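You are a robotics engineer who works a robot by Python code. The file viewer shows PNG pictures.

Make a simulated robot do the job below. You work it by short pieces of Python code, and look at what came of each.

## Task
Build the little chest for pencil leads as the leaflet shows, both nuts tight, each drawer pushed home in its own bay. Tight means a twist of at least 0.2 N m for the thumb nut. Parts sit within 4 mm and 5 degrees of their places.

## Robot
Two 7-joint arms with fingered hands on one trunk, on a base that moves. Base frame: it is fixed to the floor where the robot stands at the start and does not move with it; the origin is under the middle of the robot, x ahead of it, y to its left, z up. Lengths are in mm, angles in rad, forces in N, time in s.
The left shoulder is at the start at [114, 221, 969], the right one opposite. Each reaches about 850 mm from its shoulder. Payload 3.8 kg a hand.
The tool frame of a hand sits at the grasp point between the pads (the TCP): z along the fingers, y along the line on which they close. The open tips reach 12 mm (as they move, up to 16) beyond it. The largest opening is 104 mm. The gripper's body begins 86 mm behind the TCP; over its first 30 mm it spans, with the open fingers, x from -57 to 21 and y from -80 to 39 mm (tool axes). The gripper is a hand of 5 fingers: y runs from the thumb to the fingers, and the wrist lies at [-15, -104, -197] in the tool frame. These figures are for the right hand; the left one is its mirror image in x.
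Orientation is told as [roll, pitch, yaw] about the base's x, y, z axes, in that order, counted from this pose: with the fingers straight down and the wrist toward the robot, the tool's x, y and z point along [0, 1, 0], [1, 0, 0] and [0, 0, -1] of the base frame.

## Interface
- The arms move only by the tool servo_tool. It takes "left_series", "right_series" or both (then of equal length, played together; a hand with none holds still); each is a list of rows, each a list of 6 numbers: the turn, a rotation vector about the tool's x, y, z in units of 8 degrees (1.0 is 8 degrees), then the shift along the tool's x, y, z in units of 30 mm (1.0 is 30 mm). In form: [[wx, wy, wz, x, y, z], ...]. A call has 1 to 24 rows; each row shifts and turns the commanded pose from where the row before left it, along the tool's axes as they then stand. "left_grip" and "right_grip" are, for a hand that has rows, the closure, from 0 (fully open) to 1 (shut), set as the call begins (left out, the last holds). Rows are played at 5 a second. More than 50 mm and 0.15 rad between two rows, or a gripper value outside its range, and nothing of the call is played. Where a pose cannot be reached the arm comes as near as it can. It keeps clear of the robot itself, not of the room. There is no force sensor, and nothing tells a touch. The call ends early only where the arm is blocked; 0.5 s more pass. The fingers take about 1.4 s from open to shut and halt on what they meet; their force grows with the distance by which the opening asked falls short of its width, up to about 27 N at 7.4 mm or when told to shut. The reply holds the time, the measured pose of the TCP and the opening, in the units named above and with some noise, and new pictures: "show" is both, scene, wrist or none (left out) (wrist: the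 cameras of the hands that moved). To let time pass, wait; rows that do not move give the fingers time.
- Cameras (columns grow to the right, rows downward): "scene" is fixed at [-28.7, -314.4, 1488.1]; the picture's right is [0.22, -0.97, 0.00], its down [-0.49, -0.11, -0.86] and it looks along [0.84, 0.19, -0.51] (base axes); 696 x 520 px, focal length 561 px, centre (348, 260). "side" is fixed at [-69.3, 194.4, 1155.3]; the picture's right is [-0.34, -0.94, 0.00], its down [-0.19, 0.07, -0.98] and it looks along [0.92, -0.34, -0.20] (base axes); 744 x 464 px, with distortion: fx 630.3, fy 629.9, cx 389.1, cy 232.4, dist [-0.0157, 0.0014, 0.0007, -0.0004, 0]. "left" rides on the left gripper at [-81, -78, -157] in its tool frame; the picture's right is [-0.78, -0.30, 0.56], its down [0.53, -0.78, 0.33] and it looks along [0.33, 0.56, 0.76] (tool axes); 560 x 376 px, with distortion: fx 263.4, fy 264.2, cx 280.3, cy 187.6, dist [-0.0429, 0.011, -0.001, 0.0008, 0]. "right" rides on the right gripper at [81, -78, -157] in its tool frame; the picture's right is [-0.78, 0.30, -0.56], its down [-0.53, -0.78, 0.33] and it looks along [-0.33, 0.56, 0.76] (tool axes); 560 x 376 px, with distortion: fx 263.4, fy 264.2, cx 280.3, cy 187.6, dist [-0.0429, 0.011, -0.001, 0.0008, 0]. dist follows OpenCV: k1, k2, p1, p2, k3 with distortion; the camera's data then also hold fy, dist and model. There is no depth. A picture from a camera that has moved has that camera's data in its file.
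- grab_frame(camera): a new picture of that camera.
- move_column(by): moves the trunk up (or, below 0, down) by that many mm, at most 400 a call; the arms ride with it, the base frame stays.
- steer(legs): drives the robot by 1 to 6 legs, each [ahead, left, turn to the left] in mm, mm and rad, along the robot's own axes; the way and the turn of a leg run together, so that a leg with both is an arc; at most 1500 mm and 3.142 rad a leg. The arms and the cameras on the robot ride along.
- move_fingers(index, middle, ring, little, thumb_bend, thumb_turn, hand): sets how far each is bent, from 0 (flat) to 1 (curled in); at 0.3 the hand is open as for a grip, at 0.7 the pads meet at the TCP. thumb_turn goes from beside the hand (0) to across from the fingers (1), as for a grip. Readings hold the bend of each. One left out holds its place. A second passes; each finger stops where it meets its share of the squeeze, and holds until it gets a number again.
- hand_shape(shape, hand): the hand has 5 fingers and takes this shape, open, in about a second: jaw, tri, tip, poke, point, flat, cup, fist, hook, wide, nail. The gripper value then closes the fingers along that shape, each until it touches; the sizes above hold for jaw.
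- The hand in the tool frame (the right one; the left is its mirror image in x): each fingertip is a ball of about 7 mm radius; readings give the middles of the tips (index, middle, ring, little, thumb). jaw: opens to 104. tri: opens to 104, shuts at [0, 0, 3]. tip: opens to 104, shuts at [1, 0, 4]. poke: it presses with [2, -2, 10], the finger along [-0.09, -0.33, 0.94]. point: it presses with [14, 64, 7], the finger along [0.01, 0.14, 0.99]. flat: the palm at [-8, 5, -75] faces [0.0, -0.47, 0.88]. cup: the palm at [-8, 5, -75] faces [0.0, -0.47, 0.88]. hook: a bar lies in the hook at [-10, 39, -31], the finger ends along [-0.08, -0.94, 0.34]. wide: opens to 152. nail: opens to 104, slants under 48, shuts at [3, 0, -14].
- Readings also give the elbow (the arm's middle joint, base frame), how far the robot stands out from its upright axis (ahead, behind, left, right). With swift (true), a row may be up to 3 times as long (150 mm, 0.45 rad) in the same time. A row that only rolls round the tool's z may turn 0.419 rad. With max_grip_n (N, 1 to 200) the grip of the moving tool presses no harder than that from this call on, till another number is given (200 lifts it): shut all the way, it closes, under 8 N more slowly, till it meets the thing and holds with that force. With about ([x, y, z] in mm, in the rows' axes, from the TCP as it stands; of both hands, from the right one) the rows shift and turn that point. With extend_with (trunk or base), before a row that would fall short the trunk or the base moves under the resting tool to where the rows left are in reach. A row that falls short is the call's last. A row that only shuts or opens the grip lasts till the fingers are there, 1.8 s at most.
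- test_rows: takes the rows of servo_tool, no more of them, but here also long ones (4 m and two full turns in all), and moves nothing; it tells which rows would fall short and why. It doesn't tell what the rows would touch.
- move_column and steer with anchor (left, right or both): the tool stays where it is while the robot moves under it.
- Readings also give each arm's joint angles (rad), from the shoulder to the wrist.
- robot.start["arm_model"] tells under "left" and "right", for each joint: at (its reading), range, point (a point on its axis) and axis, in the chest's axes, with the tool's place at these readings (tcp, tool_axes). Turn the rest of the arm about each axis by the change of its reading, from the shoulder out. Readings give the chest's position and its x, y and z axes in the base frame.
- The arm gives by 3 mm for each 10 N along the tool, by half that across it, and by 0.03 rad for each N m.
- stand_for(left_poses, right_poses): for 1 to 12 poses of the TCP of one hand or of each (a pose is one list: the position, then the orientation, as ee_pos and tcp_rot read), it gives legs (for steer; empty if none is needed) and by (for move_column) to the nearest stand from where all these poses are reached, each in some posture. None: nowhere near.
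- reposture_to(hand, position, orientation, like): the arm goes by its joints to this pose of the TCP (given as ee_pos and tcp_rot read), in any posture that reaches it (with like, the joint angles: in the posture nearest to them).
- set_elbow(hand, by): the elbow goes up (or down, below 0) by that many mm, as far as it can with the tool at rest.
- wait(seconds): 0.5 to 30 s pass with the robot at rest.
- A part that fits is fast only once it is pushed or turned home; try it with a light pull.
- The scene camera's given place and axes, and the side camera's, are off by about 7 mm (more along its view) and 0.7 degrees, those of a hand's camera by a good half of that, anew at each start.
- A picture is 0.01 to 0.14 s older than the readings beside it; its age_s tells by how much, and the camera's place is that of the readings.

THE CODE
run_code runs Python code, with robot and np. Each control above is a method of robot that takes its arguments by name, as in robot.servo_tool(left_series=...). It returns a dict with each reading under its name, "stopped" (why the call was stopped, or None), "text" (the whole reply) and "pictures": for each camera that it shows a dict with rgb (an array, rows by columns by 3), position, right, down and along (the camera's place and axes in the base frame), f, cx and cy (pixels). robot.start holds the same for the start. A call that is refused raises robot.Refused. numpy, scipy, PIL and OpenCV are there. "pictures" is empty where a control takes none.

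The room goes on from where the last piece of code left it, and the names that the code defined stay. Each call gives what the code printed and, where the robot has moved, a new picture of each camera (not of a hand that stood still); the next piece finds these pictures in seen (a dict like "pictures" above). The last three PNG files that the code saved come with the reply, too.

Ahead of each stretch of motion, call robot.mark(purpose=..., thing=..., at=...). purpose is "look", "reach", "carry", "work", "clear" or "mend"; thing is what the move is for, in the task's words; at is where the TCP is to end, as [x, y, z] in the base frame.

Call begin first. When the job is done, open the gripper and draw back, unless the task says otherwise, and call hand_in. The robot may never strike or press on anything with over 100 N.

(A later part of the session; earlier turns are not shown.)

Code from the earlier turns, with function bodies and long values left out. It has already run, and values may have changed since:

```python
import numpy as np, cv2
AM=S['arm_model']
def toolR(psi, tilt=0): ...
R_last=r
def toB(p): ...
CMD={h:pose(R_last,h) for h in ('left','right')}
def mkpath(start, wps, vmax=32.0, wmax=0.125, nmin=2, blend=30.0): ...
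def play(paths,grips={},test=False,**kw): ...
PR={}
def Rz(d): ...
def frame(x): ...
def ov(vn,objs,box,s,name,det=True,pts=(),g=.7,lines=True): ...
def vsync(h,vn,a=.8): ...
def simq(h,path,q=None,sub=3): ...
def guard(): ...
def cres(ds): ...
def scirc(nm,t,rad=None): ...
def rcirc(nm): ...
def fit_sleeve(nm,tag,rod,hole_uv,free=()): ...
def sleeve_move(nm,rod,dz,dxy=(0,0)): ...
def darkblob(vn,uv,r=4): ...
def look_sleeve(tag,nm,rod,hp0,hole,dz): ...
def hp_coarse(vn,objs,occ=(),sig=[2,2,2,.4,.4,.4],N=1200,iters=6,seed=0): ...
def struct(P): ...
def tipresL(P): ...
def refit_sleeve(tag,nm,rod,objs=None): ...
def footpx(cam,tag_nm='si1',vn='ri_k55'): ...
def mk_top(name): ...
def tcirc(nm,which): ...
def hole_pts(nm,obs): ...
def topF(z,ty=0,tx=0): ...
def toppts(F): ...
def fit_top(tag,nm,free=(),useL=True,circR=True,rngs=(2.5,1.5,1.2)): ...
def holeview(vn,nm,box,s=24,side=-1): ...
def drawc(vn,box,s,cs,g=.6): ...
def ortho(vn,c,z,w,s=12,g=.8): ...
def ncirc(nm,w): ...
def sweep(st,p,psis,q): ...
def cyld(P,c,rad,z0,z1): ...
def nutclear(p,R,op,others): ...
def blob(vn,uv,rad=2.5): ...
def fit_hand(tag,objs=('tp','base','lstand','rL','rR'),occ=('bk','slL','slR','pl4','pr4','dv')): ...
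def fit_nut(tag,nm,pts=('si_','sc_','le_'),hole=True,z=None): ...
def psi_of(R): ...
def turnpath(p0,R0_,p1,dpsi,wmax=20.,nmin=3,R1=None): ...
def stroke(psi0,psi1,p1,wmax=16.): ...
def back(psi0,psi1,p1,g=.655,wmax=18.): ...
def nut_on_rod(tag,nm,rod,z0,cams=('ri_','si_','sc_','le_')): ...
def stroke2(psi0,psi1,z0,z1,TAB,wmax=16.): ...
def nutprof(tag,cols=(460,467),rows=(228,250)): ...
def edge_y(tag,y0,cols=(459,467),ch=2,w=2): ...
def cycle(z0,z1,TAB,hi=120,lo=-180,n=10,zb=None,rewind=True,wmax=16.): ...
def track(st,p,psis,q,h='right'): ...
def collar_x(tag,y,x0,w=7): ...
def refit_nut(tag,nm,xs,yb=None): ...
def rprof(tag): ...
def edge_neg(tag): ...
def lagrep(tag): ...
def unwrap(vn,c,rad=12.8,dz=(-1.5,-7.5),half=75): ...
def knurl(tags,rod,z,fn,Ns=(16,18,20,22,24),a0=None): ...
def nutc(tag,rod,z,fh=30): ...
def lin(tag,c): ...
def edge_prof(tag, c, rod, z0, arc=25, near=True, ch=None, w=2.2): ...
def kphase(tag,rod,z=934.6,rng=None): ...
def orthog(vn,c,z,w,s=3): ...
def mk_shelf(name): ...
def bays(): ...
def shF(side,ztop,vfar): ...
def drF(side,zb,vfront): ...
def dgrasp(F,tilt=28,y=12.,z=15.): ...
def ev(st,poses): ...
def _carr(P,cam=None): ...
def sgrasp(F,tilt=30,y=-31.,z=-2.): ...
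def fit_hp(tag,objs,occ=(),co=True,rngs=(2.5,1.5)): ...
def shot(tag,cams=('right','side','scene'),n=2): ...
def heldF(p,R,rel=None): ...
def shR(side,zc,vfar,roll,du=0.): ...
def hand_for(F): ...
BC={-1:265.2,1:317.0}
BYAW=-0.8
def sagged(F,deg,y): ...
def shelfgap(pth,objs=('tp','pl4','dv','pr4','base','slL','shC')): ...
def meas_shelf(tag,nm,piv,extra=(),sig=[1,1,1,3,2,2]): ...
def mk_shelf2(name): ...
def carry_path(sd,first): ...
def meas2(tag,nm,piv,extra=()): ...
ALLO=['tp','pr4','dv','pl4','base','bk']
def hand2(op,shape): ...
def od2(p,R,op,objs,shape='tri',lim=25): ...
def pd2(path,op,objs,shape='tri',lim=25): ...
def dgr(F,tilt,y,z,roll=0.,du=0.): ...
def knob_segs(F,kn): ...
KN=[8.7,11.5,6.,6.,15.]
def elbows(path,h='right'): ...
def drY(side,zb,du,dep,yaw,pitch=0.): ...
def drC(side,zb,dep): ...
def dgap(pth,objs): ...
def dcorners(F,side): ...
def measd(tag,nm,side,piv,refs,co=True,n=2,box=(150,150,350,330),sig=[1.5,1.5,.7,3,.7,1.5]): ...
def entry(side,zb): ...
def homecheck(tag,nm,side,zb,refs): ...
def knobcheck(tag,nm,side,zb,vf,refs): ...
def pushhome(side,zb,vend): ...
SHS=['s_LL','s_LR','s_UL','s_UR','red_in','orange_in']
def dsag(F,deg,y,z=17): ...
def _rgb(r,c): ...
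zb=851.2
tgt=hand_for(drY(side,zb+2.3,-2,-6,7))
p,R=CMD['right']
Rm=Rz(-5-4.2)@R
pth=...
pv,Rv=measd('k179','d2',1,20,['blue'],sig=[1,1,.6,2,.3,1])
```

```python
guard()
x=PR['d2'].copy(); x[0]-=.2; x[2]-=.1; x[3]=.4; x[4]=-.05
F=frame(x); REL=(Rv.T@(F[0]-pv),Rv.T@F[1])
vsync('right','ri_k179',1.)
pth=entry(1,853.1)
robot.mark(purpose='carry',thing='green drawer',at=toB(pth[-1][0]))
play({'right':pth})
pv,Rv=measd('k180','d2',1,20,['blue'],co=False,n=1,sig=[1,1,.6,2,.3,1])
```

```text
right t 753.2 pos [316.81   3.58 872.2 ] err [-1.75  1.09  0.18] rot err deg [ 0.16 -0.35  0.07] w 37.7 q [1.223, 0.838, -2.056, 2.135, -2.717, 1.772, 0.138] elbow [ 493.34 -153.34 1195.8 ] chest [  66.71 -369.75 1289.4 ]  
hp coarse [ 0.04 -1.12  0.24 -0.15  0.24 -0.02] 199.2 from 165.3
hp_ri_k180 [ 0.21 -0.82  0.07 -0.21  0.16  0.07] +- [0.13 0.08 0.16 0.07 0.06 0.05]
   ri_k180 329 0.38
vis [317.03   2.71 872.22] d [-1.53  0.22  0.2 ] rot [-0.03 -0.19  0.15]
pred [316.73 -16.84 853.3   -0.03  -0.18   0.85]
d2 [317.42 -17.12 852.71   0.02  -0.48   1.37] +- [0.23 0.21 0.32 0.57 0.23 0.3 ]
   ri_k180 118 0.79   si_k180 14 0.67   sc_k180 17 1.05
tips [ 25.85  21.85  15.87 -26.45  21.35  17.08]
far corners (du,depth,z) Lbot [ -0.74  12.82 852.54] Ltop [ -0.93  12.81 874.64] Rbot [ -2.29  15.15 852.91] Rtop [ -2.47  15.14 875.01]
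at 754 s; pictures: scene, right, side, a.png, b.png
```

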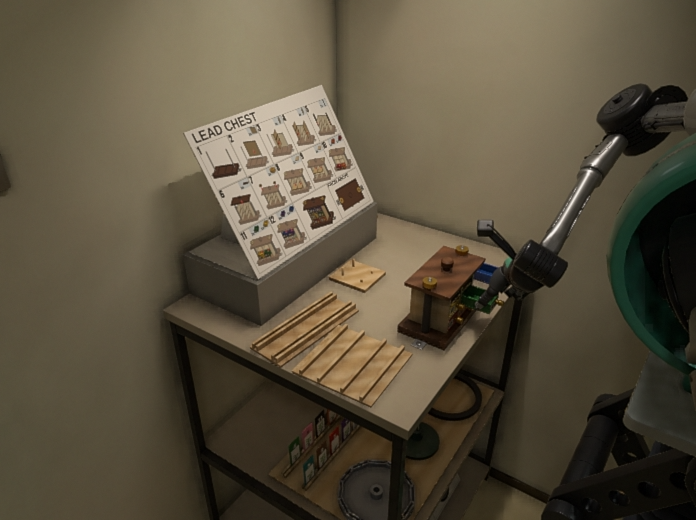

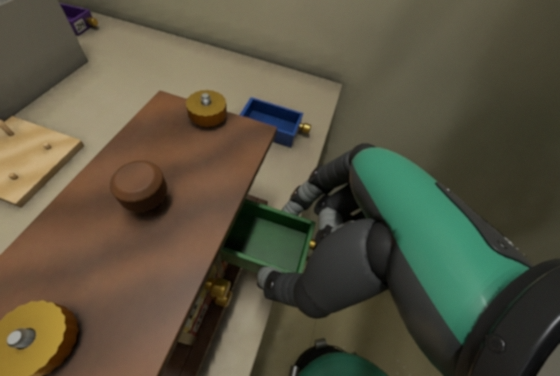

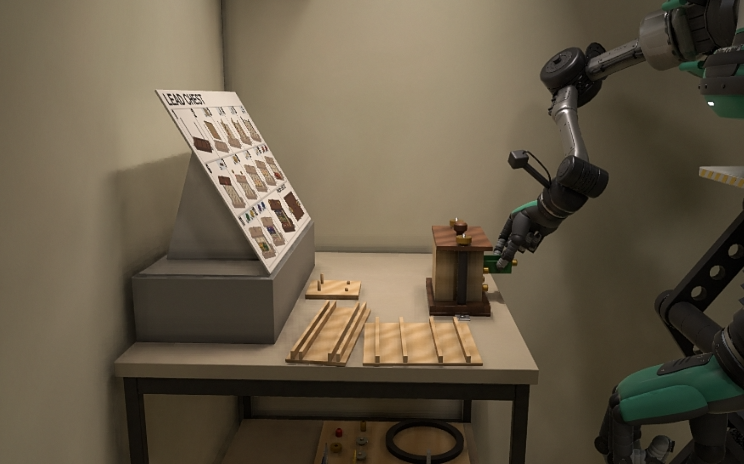

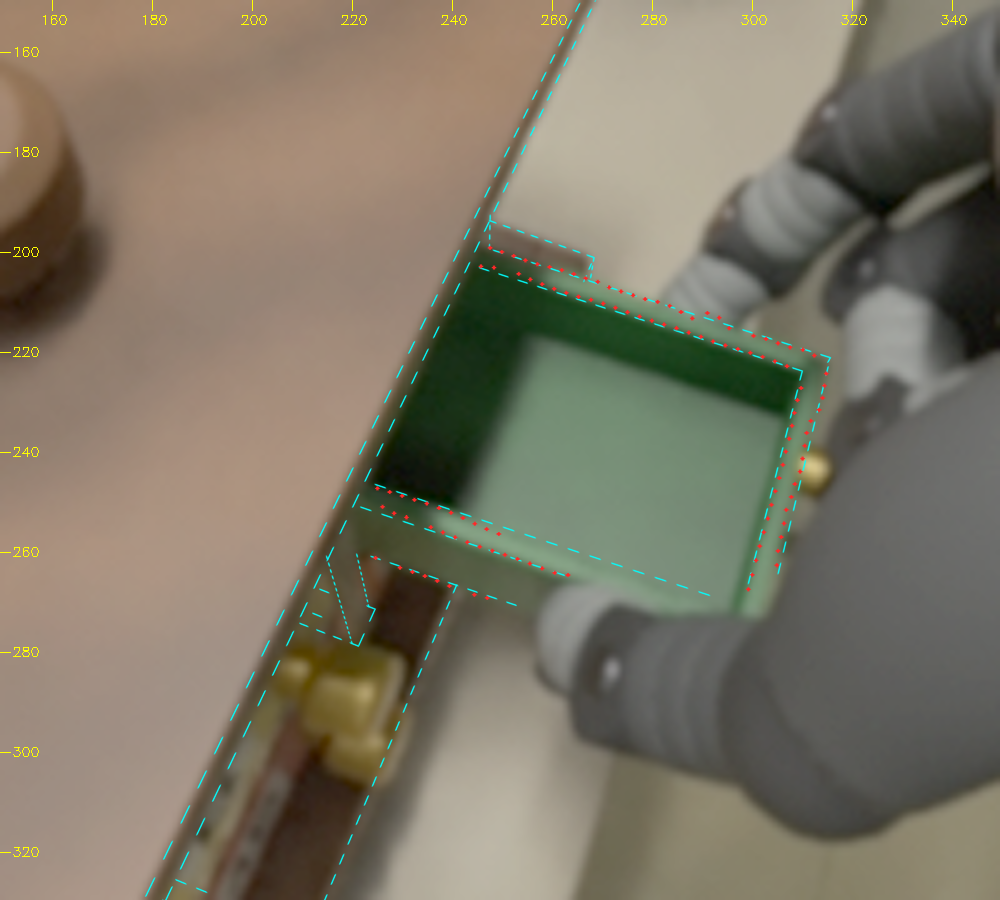

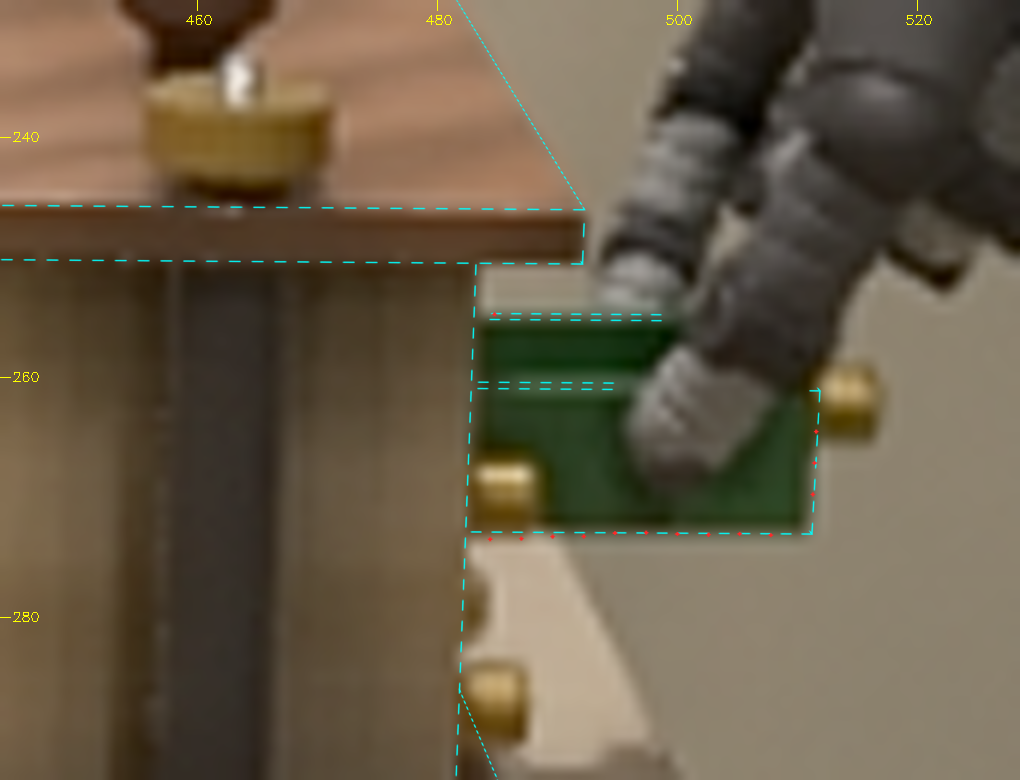

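```python
guard()
vsync('right','ri_k180',.7)
wp=[hand_for(drY(1,852.6,-.9,22,.6)),hand_for(drC(1,852.1,39))]
pth=mkpath(CMD['right'],wp,vmax=8,blend=5)
print(od2(*pth[-1],39,ALLO,'tip'),od2(*pth[-1],46,ALLO,'tip'),pth[-1][0])
robot.mark(purpose='carry',thing='green drawer',at=toB(pth[-1][0]))
play({'right':pth})
pv,Rv=measd('k181','d2',1,20,['blue'],co=False,n=1,sig=[1,1,.6,2,.3,1])
```

```text
{'tp': 12.1, 'pr4': 4.4, 'dv': 6.3} {'tp': 12.1, 'pr4': 4.5, 'dv': 6.3} [317.46  27.04 871.02]
right t 755.3 pos [316.54  26.86 870.  ] err [-0.92 -0.19 -1.02] rot err deg [ 0.15 -0.12 -0.2 ] w 37.7 q [1.232, 0.81, -2.016, 2.056, -2.669, 1.742, 0.112] elbow [ 488.07 -147.52 1196.5 ] chest [  66.75 -369.85 1289.4 ]  
hp coarse [ 0.48  0.44  0.98 -0.07  0.13  0.1 ] 196.7 from 171.9
hp_ri_k181 [-0.23  0.08  1.46 -0.09 -0.02  0.06] +- [0.3  0.14 0.21 0.11 0.09 0.06]
   ri_k181 167 0.33
vis [316.34  27.   871.46] d [-1.11 -0.04  0.44] rot [ 0.07 -0.14 -0.15]
pred [315.41   7.51 852.51   0.07  -0.14  -0.95]
d2 [315.69   8.43 851.45   3.21  -0.18  -1.23] +- [0.22 0.32 0.36 0.9  0.29 0.39]
   ri_k181 52 0.93   si_k181 7 1.08   sc_k181 8 0.59
tips [ 25.89  21.85  15.29 -26.4   20.67  16.34]
far corners (du,depth,z) Lbot [  0.45  39.29 855.46] Ltop [  0.38  38.05 877.52] Rbot [ -1.06  39.61 855.6 ] Rtop [ -1.14  38.38 877.66]
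at 756 s; pictures: scene, right, side, a.png, b.png
```

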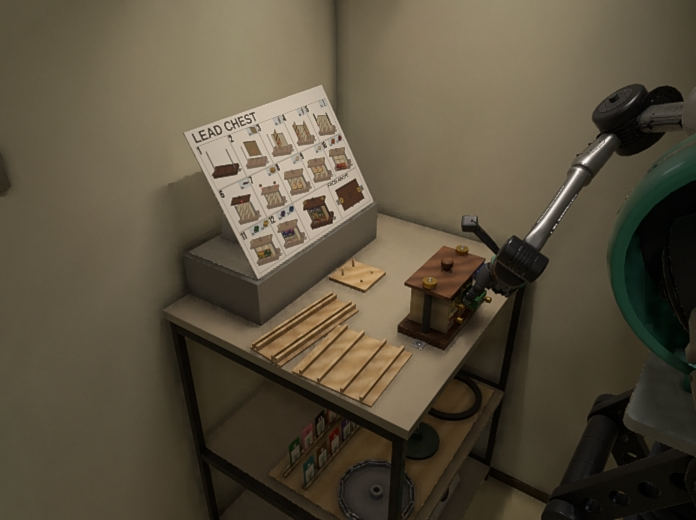

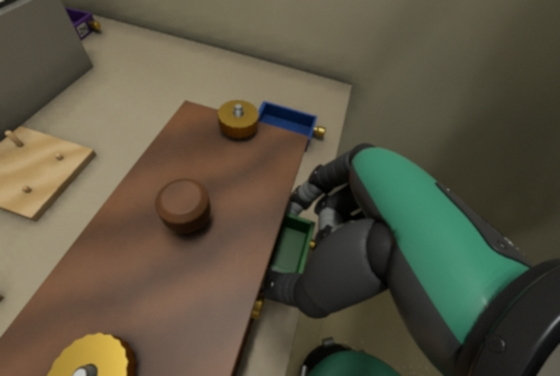

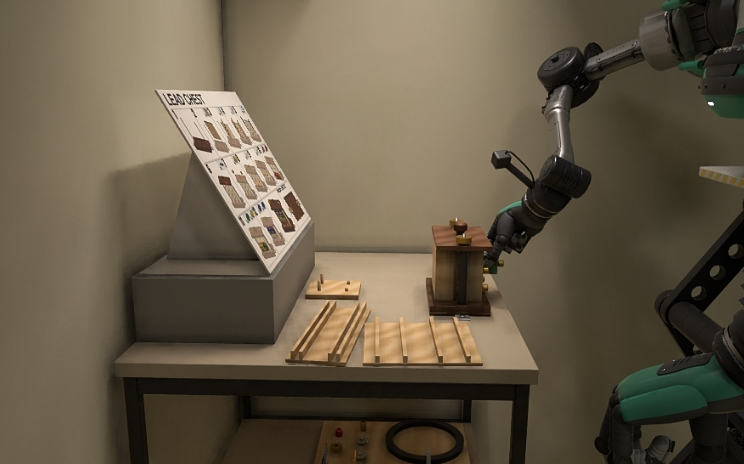

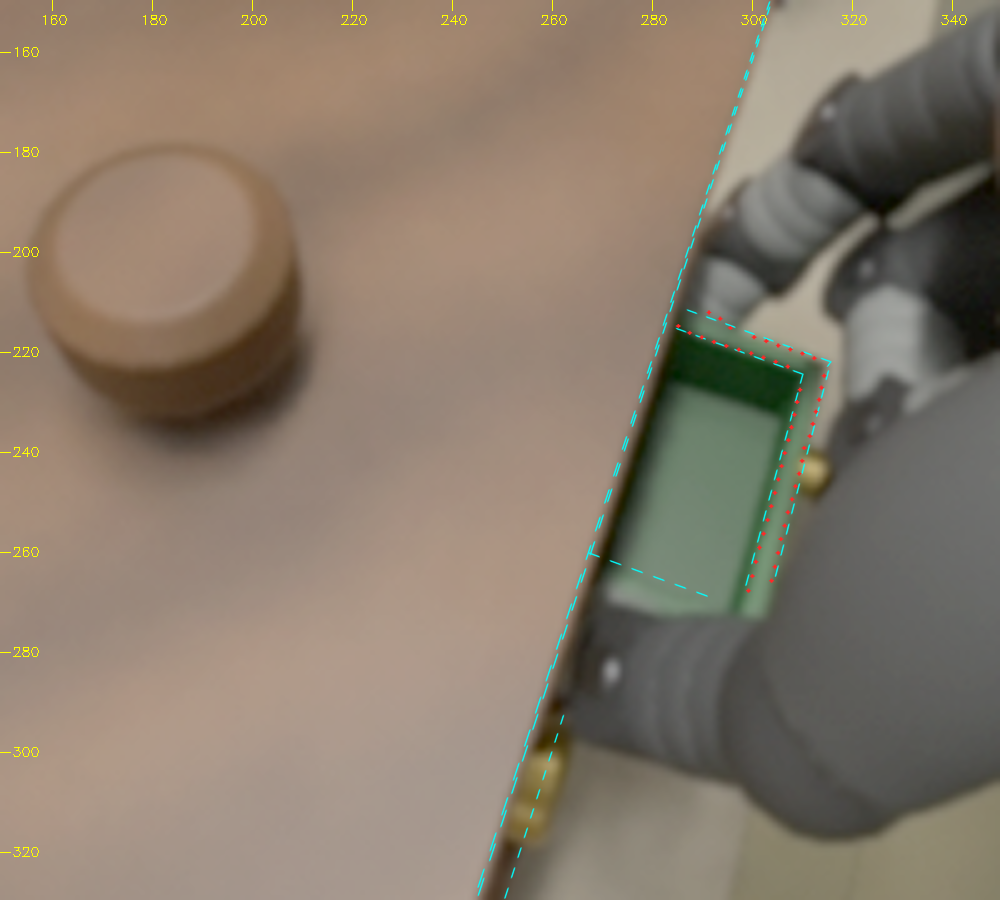

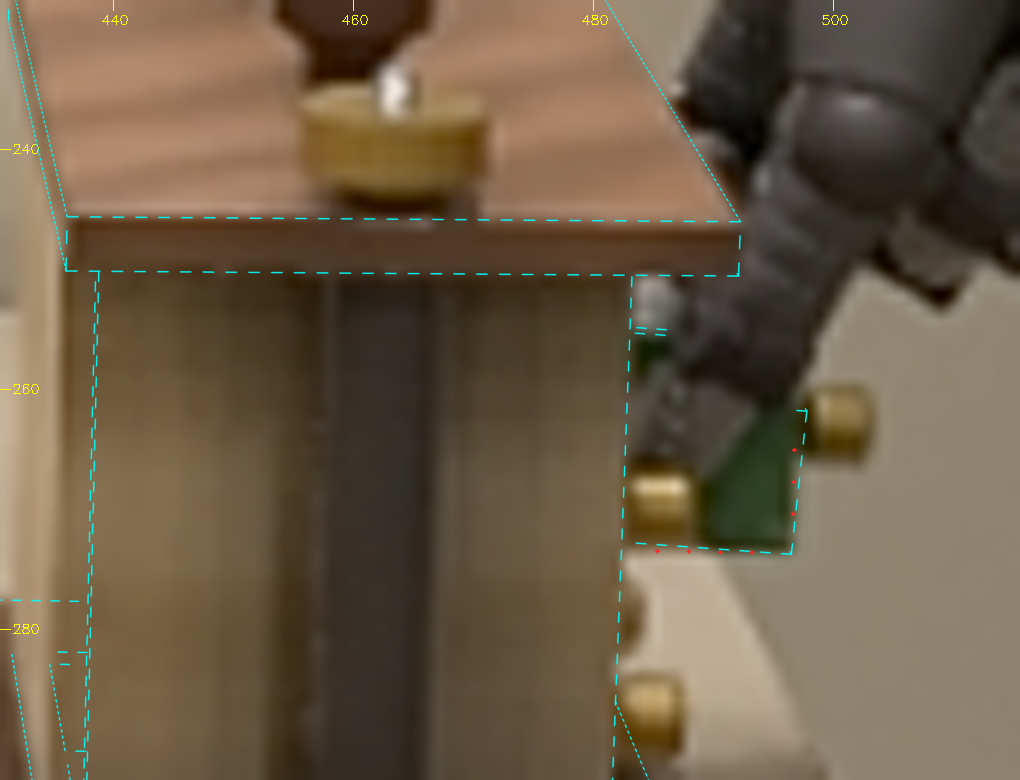

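```python
guard()
vsync('right','ri_k181',.6)
p,R=CMD['right']; vf=8.0
Rp=toolR(0,28); Rp=Rz(BYAW)@Rp
end=(np.array([BC[1]+8.3,vf-29,zb+15.3]),Rp)
pth=[(p,R),(p+[0,0,.3],R)]+mkpath((p+[0,0,.3],R),[(p+[0,-7,7],R),(p+[0,-20,12],R),(p+[2,-38,9],Rp),end],vmax=12,blend=8)
print(pd2(pth,46,ALLO,'tip'),len(pth))
robot.mark(purpose='clear',thing='green drawer',at=toB(end[0]))
play({'right':pth},{'right':.55})
pv,Rv=knobcheck('k182','d3',1,zb,vf,['blue'])
```

```text
{'tp': (12.0, 1), 'pr4': (4.6, 0), 'dv': (6.3, 0)} 9
right t 758.6 pos [326.61 -21.48 864.1 ] err [ 1.31 -0.48 -2.4 ] rot err deg [ 0.19 -0.    0.04] w 47.1 q [1.192, 0.874, -2.079, 2.176, -2.747, 1.787, 0.178] elbow [ 499.43 -163.34 1196.1 ] chest [  66.75 -369.85 1289.4 ]  
hp coarse [-0.86  0.63  2.01 -0.39  0.25 -0.05] 202.8 from 145.9
hp_ri_k182 [-0.89  0.42  2.08 -0.35  0.21  0.09] +- [0.09 0.07 0.14 0.06 0.05 0.05]
   ri_k182 392 0.5
vis [325.64 -20.99 866.23] d [ 0.34  0.01 -0.27] rot [-0.16  0.2   0.13]
coarse d3 [-0.06  0.26  0.03 -0.05 -0.03 -0.1 ] 55.6 from 54.8
d3 [316.42   8.54 851.99   0.52  -0.32  -0.97] +- [0.17 0.14 0.29 0.4  0.24 0.29]
   ri_k182 111 1.04   si_k182 9 0.78
knob end [324.8   -6.71 863.4 ] tips [356.04 -19.25 862.59 293.25 -18.8  863.34]
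at 759 s; pictures: scene, right, side, a.png
```

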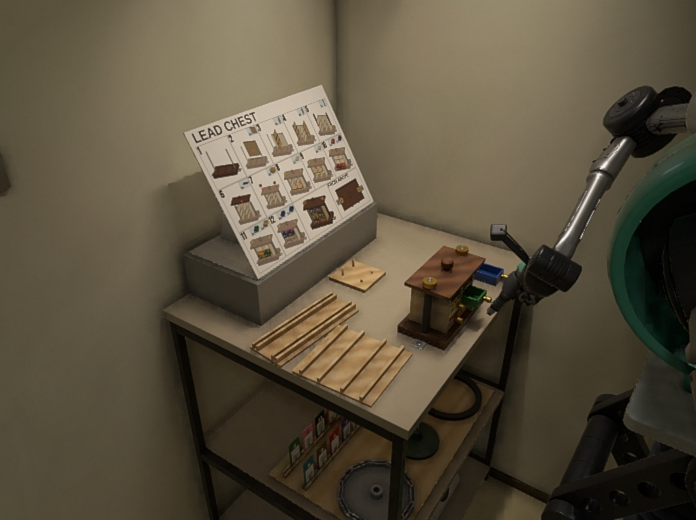

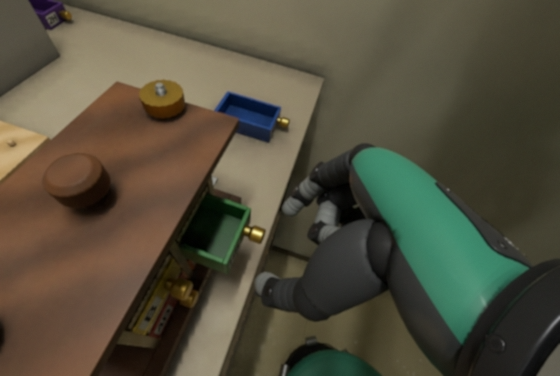

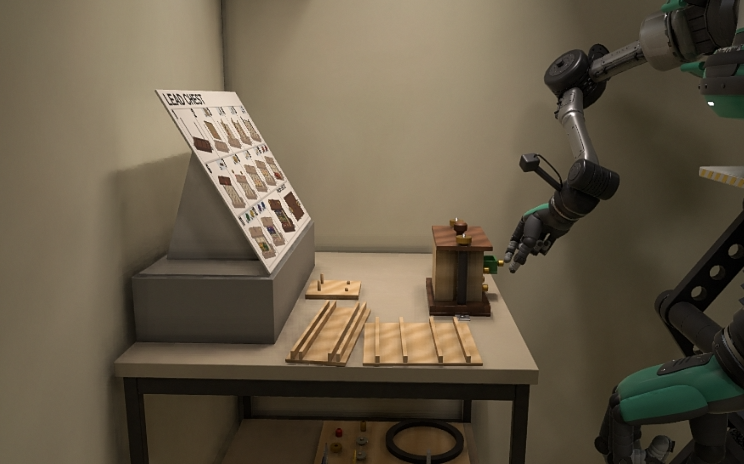

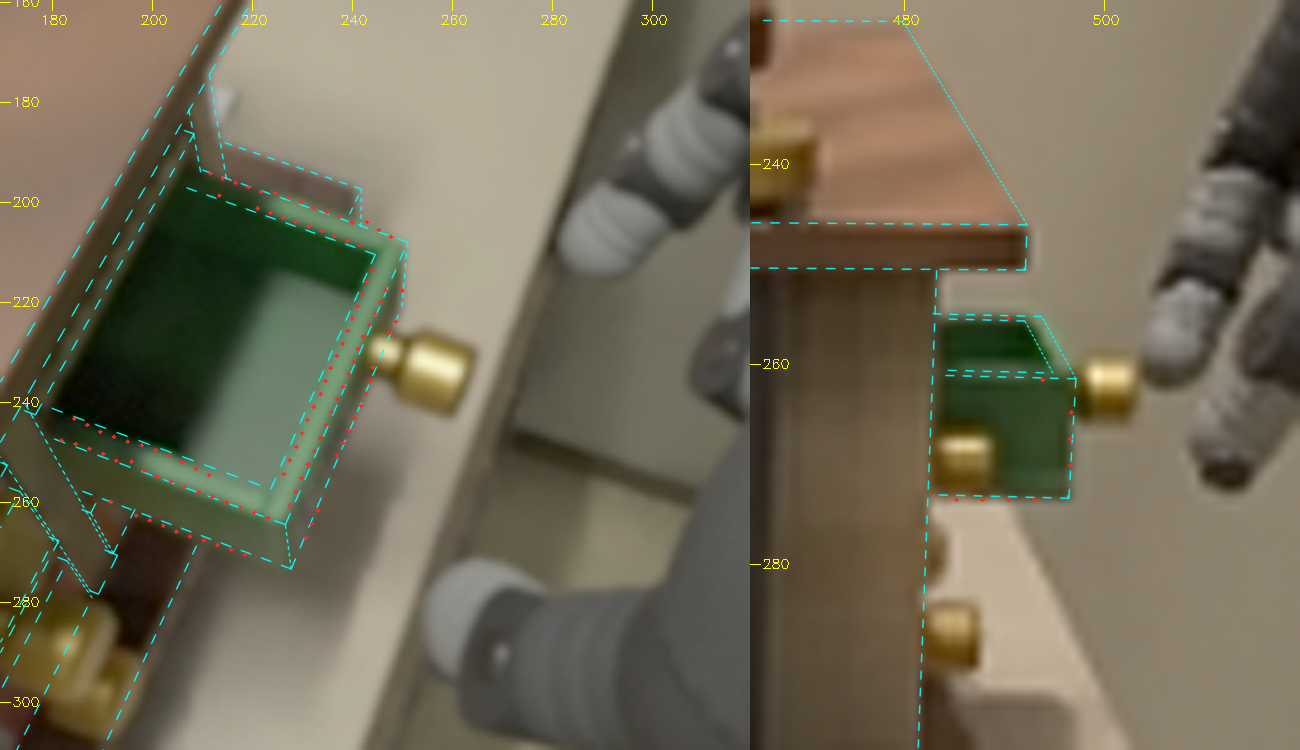

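```python
guard()
vsync('right','ri_k182',.9)
robot.mark(purpose='work',thing='green drawer',at=toB([BC[1]+KN[0],22.3,zb+15.3]))
pushhome(1,zb,22.3)
pv,Rv=homecheck('k183','green_in',1,zb,['blue'])
```

```text
right t 763.9 pos [326.15  19.99 864.3 ] err [ 0.45 -2.31 -2.2 ] rot err deg [ 0.22 -0.18 -0.08] w 2.4 q [1.241, 0.829, -2.047, 2.065, -2.679, 1.721, 0.112] elbow [ 495.31 -150.89 1202.6 ] chest [  66.21 -372.4  1290.9 ]  
hp coarse [-0.38  1.01  1.96 -0.19  0.25  0.15] 210.1 from 121.9
hp_ri_k183 [-1.22  0.77  2.41 -0.2   0.05  0.06] +- [0.22 0.08 0.17 0.08 0.08 0.05]
   ri_k183 179 0.68
vis [324.92  20.81 866.71] d [-0.78 -1.49  0.21] rot [ 0.02 -0.13 -0.02]
tips [333.35  23.06 863.53 314.84  22.47 864.02] [  0.6   8.4   3.9   0.1 -10.1   3.1]
at 764 s; pictures: scene, right, side, a.png
```

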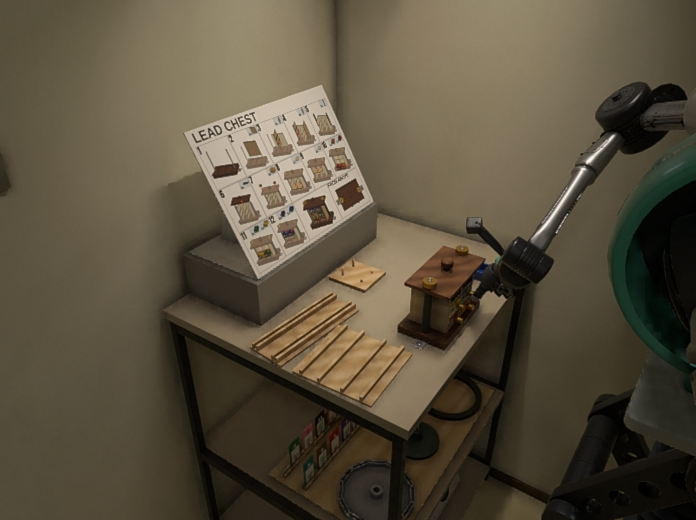

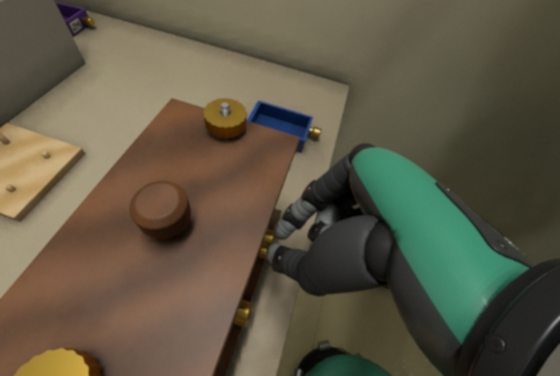

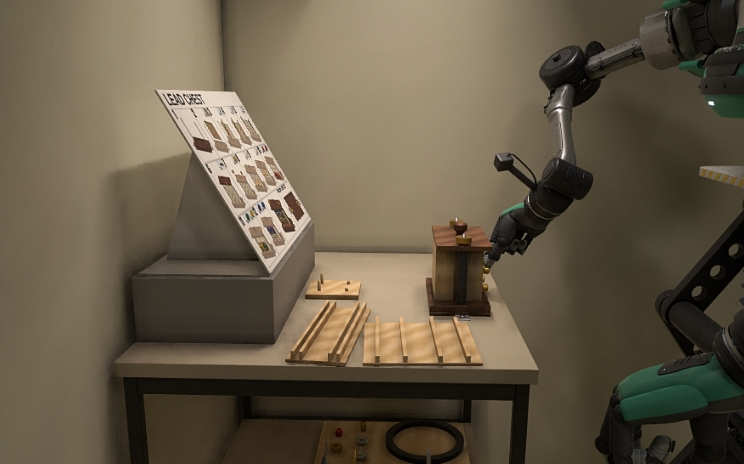

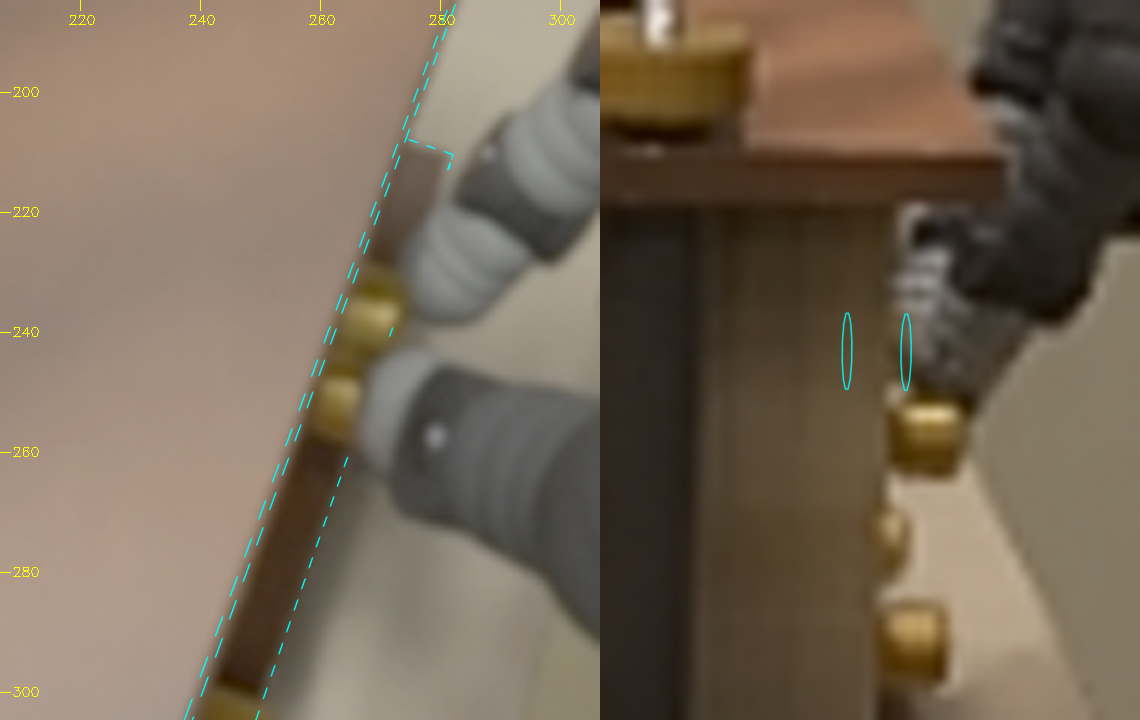

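```python
guard()
PR['green_in'][1]=41.8
if 'green_in' not in SHS: SHS.append('green_in')
zt=883.1
for tilt in (28,34,40):
  for y,z in ((20,15.5),(20,13),(18,13)):
    gi=dgr(drC(-1,zt+.9,39),tilt,y,z); gg=dgr(frame(PR['blue']),tilt,y,z)
    ge=dgr(drY(-1,zt+3,-2,-6,7),tilt,y,z)
    print(tilt,y,z,od2(*gi,39,ALLO,'tip',14),od2(*gi,52,ALLO,'tip',14),od2(*gg,55,ALLO+['blue'],'tip',14),[e[1:] for e in elbows([gg,ge,gi])])
```

```text
28 20 15.5 {'tp': 0.1, 'dv': 5.5, 'pl4': 7.0} {'tp': 0.2, 'dv': 6.0, 'pl4': 7.5} {'blue': 5.4, 'table': 9.8} [(551, 0.04), (494, 0.11), (469, 0.12)]
28 20 13 {'tp': 1.2, 'dv': 5.5, 'pl4': 7.0} {'tp': 1.2, 'dv': 6.0, 'pl4': 7.5} {'blue': 5.4, 'table': 7.3} [(551, 0.04), (494, 0.12), (468, 0.13)]
28 18 13 {'tp': 2.9, 'dv': 7.5, 'pl4': 9.0} {'tp': 2.9, 'dv': 8.0, 'pl4': 9.4} {'blue': 5.4, 'table': 7.3} [(551, 0.04), (494, 0.11), (469, 0.12)]
34 20 15.5 {'tp': 1.5, 'dv': 5.5, 'pl4': 7.1} {'tp': 1.6, 'dv': 6.1, 'pl4': 7.6} {'blue': 5.4, 'table': 10.0} [(552, 0.0), (496, 0.16), (470, 0.18)]
34 20 13 {'tp': 2.6, 'dv': 5.5, 'pl4': 7.1} {'tp': 2.6, 'dv': 6.1, 'pl4': 7.6} {'blue': 5.4, 'table': 7.5} [(551, 0.0), (496, 0.16), (469, 0.18)]
34 18 13 {'tp': 4.3, 'dv': 7.5, 'pl4': 9.1} {'tp': 4.4, 'dv': 8.0, 'pl4': 9.5} {'blue': 5.4, 'table': 7.5} [(552, 0.0), (496, 0.16), (470, 0.18)]
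40 20 15.5 {'tp': 2.6, 'dv': 5.6, 'pl4': 7.1} {'tp': 2.7, 'dv': 6.1, 'pl4': 7.6} {'blue': 5.4, 'table': 10.0} [(550, 0.0), (497, 0.14), (470, 0.17)]
40 20 13 {'tp': 4.0, 'dv': 5.6, 'pl4': 7.1} {'tp': 4.1, 'dv': 6.1, 'pl4': 7.6} {'blue': 5.4, 'table': 7.5} [(549, 0.0), (497, 0.14), (469, 0.17)]
40 18 13 {'tp': 5.7, 'dv': 7.6, 'pl4': 9.1} {'tp': 5.8, 'dv': 8.1, 'pl4': 9.5} {'blue': 5.4, 'table': 7.5} [(550, 0.0), (497, 0.13), (470, 0.17)]
at 764 s; pictures: none, as the robot has not moved
```

```python
guard()
Fp=frame(PR['purple'])
for tilt in (36,40,44,48,52):
  for roll in (0,6,12):
    gg=dgr(Fp,tilt,18.5,14,roll)
    print(tilt,roll,od2(*gg,55,['purple'],'tip',45))
```

```text
36 0 {'purple': 5.4, 'table': 7.8, 'stand': 7.5, 'rwall': 20.4, 'leaflet': -7.3}
36 6 {'purple': 4.9, 'table': 4.2, 'stand': 17.0, 'rwall': 15.2, 'leaflet': -2.2}
36 12 {'purple': 4.4, 'table': 0.6, 'stand': 27.3, 'rwall': 8.4, 'leaflet': 13.2}
40 0 {'purple': 5.4, 'table': 7.8, 'stand': 10.0, 'rwall': 20.1, 'leaflet': 2.8}
40 6 {'purple': 4.9, 'table': 4.3, 'stand': 17.8, 'rwall': 15.6, 'leaflet': 7.5}
40 12 {'purple': 4.4, 'table': 0.7, 'stand': 26.9, 'rwall': 8.7, 'leaflet': 20.3}
44 0 {'purple': 5.4, 'table': 7.8, 'stand': 14.1, 'rwall': 19.8, 'leaflet': 12.4}
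44 6 {'purple': 5.0, 'table': 4.4, 'stand': 20.0, 'rwall': 15.8, 'leaflet': 16.8}
44 12 {'purple': 4.4, 'table': 0.8, 'stand': 27.6, 'rwall': 9.1, 'leaflet': 27.7}
48 0 {'purple': 5.4, 'table': 4.4, 'stand': 19.2, 'rwall': 19.6, 'leaflet': 21.2}
48 6 {'purple': 5.0, 'table': 1.6, 'stand': 23.4, 'rwall': 15.9, 'leaflet': 25.5}
48 12 {'purple': 4.4, 'table': -1.2, 'stand': 29.3, 'rwall': 9.5, 'leaflet': 33.0}
52 0 {'purple': 5.4, 'table': -0.0, 'stand': 24.3, 'rwall': 19.4, 'leaflet': 29.3}
52 6 {'purple': 5.0, 'table': -2.8, 'stand': 27.0, 'rwall': 15.9, 'leaflet': 31.9}
52 12 {'purple': 4.4, 'table': -5.5, 'stand': 29.1, 'rwall': 10.1, 'leaflet': 36.2}
at 764 s; pictures: none, as the robot has not moved
```

```python
guard()
import time
gp=dgr(Fp,45,18.5,14,2)
def insposes(side,tilt,roll=0):
    return [dgr(drY(side,zt+3,-2,-20,7),tilt,18.5,14,roll),dgr(drC(side,zt+1,39),tilt,18.5,14,roll)]
t0=time.time()
for st in [(66,-353,88,1290),(66,-353,88,1100),(150,-353,88,1100),(150,-353,88,1000),(200,-353,88,1000),(200,-353,75,1000),(250,-353,88,1080),(150,-353,75,1050)]:
    print(st,ev(st,[gp]),ev(st,insposes(1,45,2)),round(time.time()-t0,1))
```

```text
(66, -353, 88, 1290) (-1, 0) (-1, 0) 0.2
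(66, -353, 88, 1100) (-1, 0) (-1, 0) 0.4
(150, -353, 88, 1100) (0.3, 511) (-1, 0) 0.5
(150, -353, 88, 1000) (0.3, 573) (-1, 0) 0.6
(200, -353, 88, 1000) (0.3, 610) (-1, 0) 0.7
(200, -353, 75, 1000) (0.3, 565) (-1, 0) 0.7
(250, -353, 88, 1080) (0.3, 601) (-1, 0) 0.8
(150, -353, 75, 1050) (0.29, 459) (-1, 0) 0.9
at 764 s; pictures: none, as the robot has not moved
```

```python
guard()
t0=time.time()
res=[]
for hd in (88,75,62):
  for u in (66,120,170,220):
    for v in (-353,-400,-450):
      row=[]
      for cz in (1050,1130,1210,1290,1370):
        st=(u,v,hd,cz); row.append((ev(st,[gp]),ev(st,insposes(1,45,2))))
      print(hd,u,v,' | '.join('%5.2f/%3d %5.2f/%3d'%(a[0],a[1],b[0],b[1]) for a,b in row))
print(time.time()-t0)
```

```text
88 66 -353  0.30/470 -1.00/  0 | -1.00/  0 -1.00/  0 | -1.00/  0 -1.00/  0 | -1.00/  0 -1.00/  0 | -1.00/  0 -1.00/  0
88 66 -400 -1.00/  0 -1.00/  0 | -1.00/  0 -1.00/  0 | -1.00/  0 -1.00/  0 | -1.00/  0 -1.00/  0 | -1.00/  0 -1.00/  0
88 66 -450 -1.00/  0 -1.00/  0 | -1.00/  0 -1.00/  0 | -1.00/  0  0.09/515 | -1.00/  0  0.02/481 | -1.00/  0  0.02/436
88 120 -353  0.30/523 -1.00/  0 | -1.00/  0 -1.00/  0 | -1.00/  0 -1.00/  0 | -1.00/  0  0.06/492 | -1.00/  0  0.02/462
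88 120 -400 -1.00/  0 -1.00/  0 | -1.00/  0 -1.00/  0 | -1.00/  0  0.06/517 | -1.00/  0  0.10/494 | -1.00/  0  0.03/467
88 120 -450 -1.00/  0 -1.00/  0 | -1.00/  0 -1.00/  0 | -1.00/  0  0.19/517 | -1.00/  0  0.14/491 | -1.00/  0  0.06/464
88 170 -353  0.30/565 -1.00/  0 |  0.30/489 -1.00/  0 | -1.00/  0  0.02/488 | -1.00/  0  0.07/486 | -1.00/  0  0.12/471
88 170 -400  0.30/492 -1.00/  0 | -1.00/  0 -1.00/  0 | -1.00/  0  0.06/509 | -1.00/  0  0.17/492 | -1.00/  0  0.15/471
88 170 -450 -1.00/  0 -1.00/  0 | -1.00/  0  0.05/533 | -1.00/  0  0.17/515 | -1.00/  0  0.25/492 | -1.00/  0  0.17/470
88 220 -353  0.30/601 -1.00/  0 |  0.30/533 -1.00/  0 | -1.00/  0  0.02/467 | -1.00/  0  0.05/480 | -1.00/  0  0.16/470
88 220 -400  0.30/536 -1.00/  0 | -1.00/  0  0.02/497 | -1.00/  0  0.15/487 | -1.00/  0  0.15/490 | -1.00/  0  0.20/474
88 220 -450 -1.00/  0  0.02/531 | -1.00/  0  0.03/526 | -1.00/  0  0.15/511 | -1.00/  0  0.26/494 | -1.00/  0  0.23/474
75 66 -353 -1.00/  0 -1.00/  0 | -1.00/  0 -1.00/  0 | -1.00/  0 -1.00/  0 | -1.00/  0 -1.00/  0 | -1.00/  0 -1.00/  0
75 66 -400 -1.00/  0 -1.00/  0 | -1.00/  0 -1.00/  0 | -1.00/  0  0.08/516 | -1.00/  0  0.02/478 | -1.00/  0 -1.00/  0
75 66 -450 -1.00/  0 -1.00/  0 | -1.00/  0  0.08/529 | -1.00/  0  0.15/505 | -1.00/  0  0.04/477 | -1.00/  0  0.02/434
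75 120 -353 -1.00/  0 -1.00/  0 | -1.00/  0 -1.00/  0 | -1.00/  0  0.07/521 | -1.00/  0  0.05/502 | -1.00/  0  0.02/465
75 120 -400 -1.00/  0 -1.00/  0 | -1.00/  0 -1.00/  0 | -1.00/  0  0.19/519 | -1.00/  0  0.15/486 | -1.00/  0  0.02/468
75 120 -450 -1.00/  0 -1.00/  0 | -1.00/  0  0.14/534 | -1.00/  0  0.30/508 | -1.00/  0  0.15/487 | -1.00/  0  0.05/461
75 170 -353  0.30/488 -1.00/  0 | -1.00/  0 -1.00/  0 | -1.00/  0  0.05/513 | -1.00/  0  0.16/500 | -1.00/  0  0.07/484
75 170 -400 -1.00/  0 -1.00/  0 | -1.00/  0  0.06/531 | -1.00/  0  0.16/517 | -1.00/  0  0.23/499 | -1.00/  0  0.15/470
75 170 -450 -1.00/  0  0.07/550 | -1.00/  0  0.16/534 | -1.00/  0  0.27/515 | -1.00/  0  0.26/493 | -1.00/  0  0.15/469
75 220 -353  0.30/532 -1.00/  0 | -1.00/  0  0.02/499 | -1.00/  0  0.15/488 | -1.00/  0  0.14/497 | -1.00/  0  0.17/484
75 220 -400 -1.00/  0  0.02/531 | -1.00/  0  0.11/510 | -1.00/  0  0.15/511 | -1.00/  0  0.24/499 | -1.00/  0  0.20/481
75 220 -450 -1.00/  0  0.15/535 | -1.00/  0  0.15/530 | -1.00/  0  0.24/516 | -1.00/  0  0.30/496 | -1.00/  0  0.23/475
62 66 -353 -1.00/  0 -1.00/  0 | -1.00/  0 -1.00/  0 | -1.00/  0  0.05/515 | -1.00/  0 -1.00/  0 | -1.00/  0 -1.00/  0
62 66 -400 -1.00/  0 -1.00/  0 | -1.00/  0  0.08/525 | -1.00/  0  0.12/503 | -1.00/  0  0.02/470 | -1.00/  0  0.02/422
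62 66 -450 -1.00/  0  0.12/531 | -1.00/  0  0.25/512 | -1.00/  0  0.18/488 | -1.00/  0  0.15/440 | -1.00/  0  0.02/419
62 120 -353 -1.00/  0 -1.00/  0 | -1.00/  0 -1.00/  0 | -1.00/  0  0.19/521 | -1.00/  0  0.03/501 | -1.00/  0  0.02/458
62 120 -400 -1.00/  0  0.02/548 | -1.00/  0  0.13/532 | -1.00/  0  0.24/513 | -1.00/  0  0.15/478 | -1.00/  0  0.02/457
62 120 -450 -1.00/  0  0.19/541 | -1.00/  0  0.30/523 | -1.00/  0  0.29/501 | -1.00/  0  0.15/475 | -1.00/  0  0.03/448
62 170 -353 -1.00/  0 -1.00/  0 | -1.00/  0  0.08/532 | -1.00/  0  0.17/519 | -1.00/  0  0.16/504 | -1.00/  0  0.03/484
62 170 -400 -1.00/  0  0.11/547 | -1.00/  0  0.18/532 | -1.00/  0  0.28/516 | -1.00/  0  0.20/496 | -1.00/  0  0.07/474
62 170 -450 -1.00/  0  0.19/545 | -1.00/  0  0.28/528 | -1.00/  0  0.30/507 | -1.00/  0  0.23/484 | -1.00/  0  0.15/454
62 220 -353 -1.00/  0  0.02/534 | -1.00/  0  0.12/510 | -1.00/  0  0.14/517 | -1.00/  0  0.22/504 | -1.00/  0  0.13/488
62 220 -400 -1.00/  0  0.15/536 | -1.00/  0  0.15/531 | -1.00/  0  0.19/517 | -1.00/  0  0.24/499 | -1.00/  0  0.14/479
62 220 -450 -1.00/  0  0.16/547 | -1.00/  0  0.20/530 | -1.00/  0  0.24/511 | -1.00/  0  0.18/490 | -1.00/  0  0.08/465
33.97263026237488
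at 764 s; pictures: none, as the robot has not moved
```

```python
guard()
p,R=CMD['right']
for tilt in (30,32,34):
    g=dgr(frame(PR['blue']),tilt,18.5,13.5); hov=(g[0]+[0,0,20],g[1])
    s1=(p+[10,-27,6],R)
    pthA=mkpath(CMD['right'],[s1],vmax=16)
    pthB=mkpath(s1,[(np.array([420,-4,870.]),Rz(-3)@R),(hov[0]+[-6,-6,14],g[1]),hov],vmax=34,blend=30)
    ge=dgr(drY(-1,zt+3,-2,-6,7),tilt,18.5,13.5); gi=dgr(drC(-1,zt+.9,38),tilt,18.5,13.5)
    Rm=Rz(-5)@g[1]
    pthC=mkpath(g,[(g[0]+[0,-4,40],g[1]),(np.array([420,-36,890.]),Rm),(np.array([300,-42,902.]),Rz(-4)@ge[1]),(ge[0]+[2,-13,0],ge[1]),ge],vmax=30,blend=25)
    print(tilt,od2(*gi,39,ALLO,'tip',14),pd2(pthB,55,ALLO+['blue'],'tip'))
    play({'right':pthA+pthB+[g]+pthC+[gi]},test=True)
    print([e[2] for e in elbows(pthA+pthB+[g]+pthC+[gi])])
    for st in [(66,-353,88,1290),(200,-353,88,1290),(200,-353,88,1350)]: print(st,ev(st,[g]),ev(st,[ge,gi]))
```

```text
30 {'tp': 3.6, 'dv': 8.0, 'pl4': 9.5} {'blue': (10.1, 6)}
every row is in reach
right fingertips at the last pose, as now bent (base frame): [[871.0, -339.0, 896.0], [846.0, -366.0, 935.0], [837.0, -382.0, 933.0], [830.0, -393.0, 934.0], [853.0, -333.0, 896.0]]
[0.18, 0.16, 0.15, 0.13, 0.11, 0.08, 0.05, 0.02, 0.01, 0.01, 0.0, 0.0, 0.01, 0.01, 0.01, 0.01, 0.02, 0.03, 0.05, 0.07, 0.1, 0.1, 0.1, 0.11, 0.12]
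(66, -353, 88, 1290) (0.07, 534) (0.2, 441)
(200, -353, 88, 1290) (0.19, 598) (0.21, 438)
(200, -353, 88, 1350) (0.2, 571) (0.27, 427)
32 {'tp': 4.1, 'dv': 8.0, 'pl4': 9.6} {'blue': (10.1, 6)}
every row is in reach
right fingertips at the last pose, as now bent (base frame): [[871.0, -339.0, 896.0], [845.0, -368.0, 934.0], [836.0, -383.0, 932.0], [830.0, -395.0, 932.0], [852.0, -334.0, 896.0]]
[0.18, 0.16, 0.15, 0.13, 0.11, 0.08, 0.03, 0.0, 0.0, 0.0, 0.0, 0.0, 0.01, 0.01, 0.01, 0.02, 0.03, 0.05, 0.08, 0.11, 0.14, 0.13, 0.13, 0.14, 0.16]
(66, -353, 88, 1290) (0.03, 534) (0.19, 440)
(200, -353, 88, 1290) (0.19, 598) (0.19, 436)
(200, -353, 88, 1350) (0.19, 570) (0.26, 426)
34 {'tp': 4.6, 'dv': 8.0, 'pl4': 9.6} {'blue': (10.2, 6)}
every row is in reach
right fingertips at the last pose, as now bent (base frame): [[871.0, -339.0, 896.0], [845.0, -369.0, 932.0], [836.0, -384.0, 930.0], [829.0, -395.0, 930.0], [852.0, -333.0, 896.0]]
[0.18, 0.16, 0.15, 0.13, 0.11, 0.07, 0.02, 0.0, 0.0, 0.0, 0.0, 0.0, 0.01, 0.01, 0.01, 0.02, 0.03, 0.07, 0.1, 0.14, 0.17, 0.15, 0.15, 0.17, 0.19]
(66, -353, 88, 1290) (-1, 0) (0.18, 439)
(200, -353, 88, 1290) (0.18, 597) (0.18, 434)
(200, -353, 88, 1350) (0.16, 570) (0.25, 425)
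at 764 s; pictures: scene, side
```

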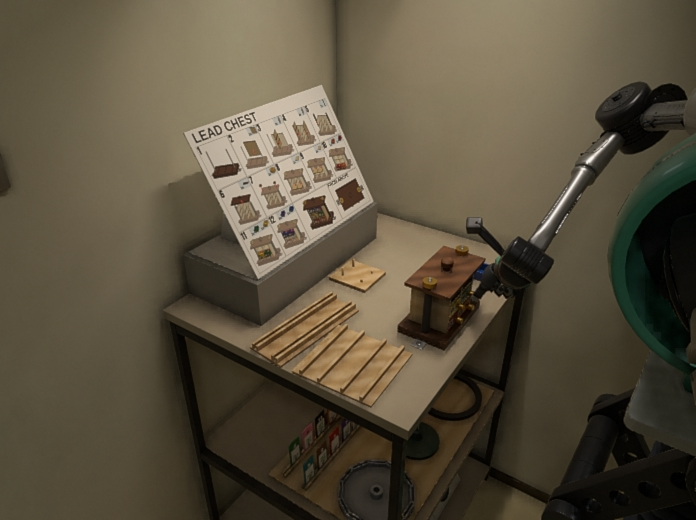

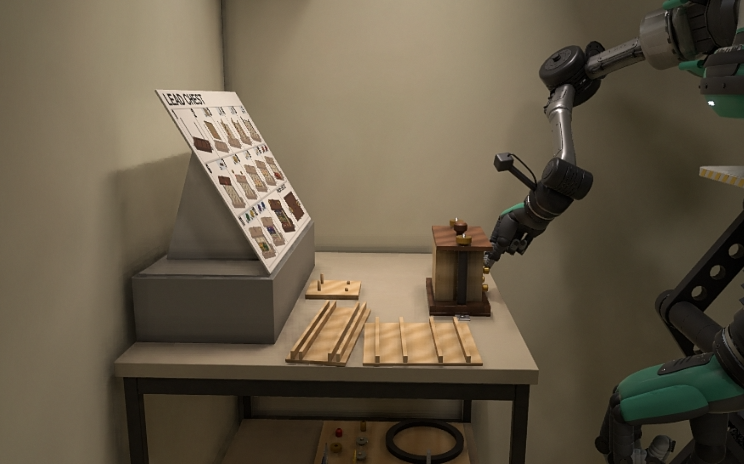

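```python
guard()
tilt=30
g=dgr(frame(PR['blue']),tilt,18.5,13.5); hov=(g[0]+[0,0,21],g[1])
s1=(p+[10,-27,6],R)
pthA=mkpath(CMD['right'],[s1],vmax=16)
pthB=mkpath(s1,[(np.array([420,-2,868.]),Rz(-3)@R),(hov[0]+[-6,-5,13],g[1]),hov],vmax=32,blend=30)
print(pd2(pthB,55,ALLO+['blue'],'tip'))
robot.mark(purpose='clear',thing='green drawer',at=toB(s1[0]))
play({'right':pthA})
robot.mark(purpose='reach',thing='blue drawer',at=toB(g[0]))
play({'right':pthB},{'right':.45})
shot('k184')
pv,Rv=fit_hp('k184',['blue'],[])
ov('ri_k184',['blue','base','tp','pr4'],(100,130,420,376),3,'a.png',g=.6)
```

```text
{'blue': (10.8, 7)}
right t 765.4 pos [334.97  -3.3  871.8 ] err [-0.73  1.4  -0.7 ] rot err deg [ 0.39 -0.24 -0.08] w 2.0 q [1.239, 0.899, -2.079, 2.159, -2.723, 1.747, 0.136] elbow [ 508.23 -165.17 1206.8 ] chest [  64.67 -369.98 1289.6 ]  
right t 767.3 pos [491.71  46.34 839.8 ] err [0.72 0.44 0.18] rot err deg [ 0.13 -0.23  0.13] w 57.8 q [1.306, 1.175, -2.162, 1.902, -2.861, 1.279, -0.044] elbow [ 553.06 -225.39 1235.8 ] chest [  64.53 -369.61 1289.6 ]  
hp coarse [-1.1   0.46 -1.53 -0.    0.07 -0.05] 76.9 from 57.1
hp_ri_k184 [-1.35  0.34 -1.58  0.03  0.14 -0.16] +- [0.14 0.09 0.3  0.14 0.14 0.11]
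   ri_k184 213 0.75
vis [490.33  46.45 838.52] d [-0.66  0.55 -1.1 ] rot [ 0.15 -0.09 -0.03]
at 768 s; pictures: scene, right, side, a.png
```

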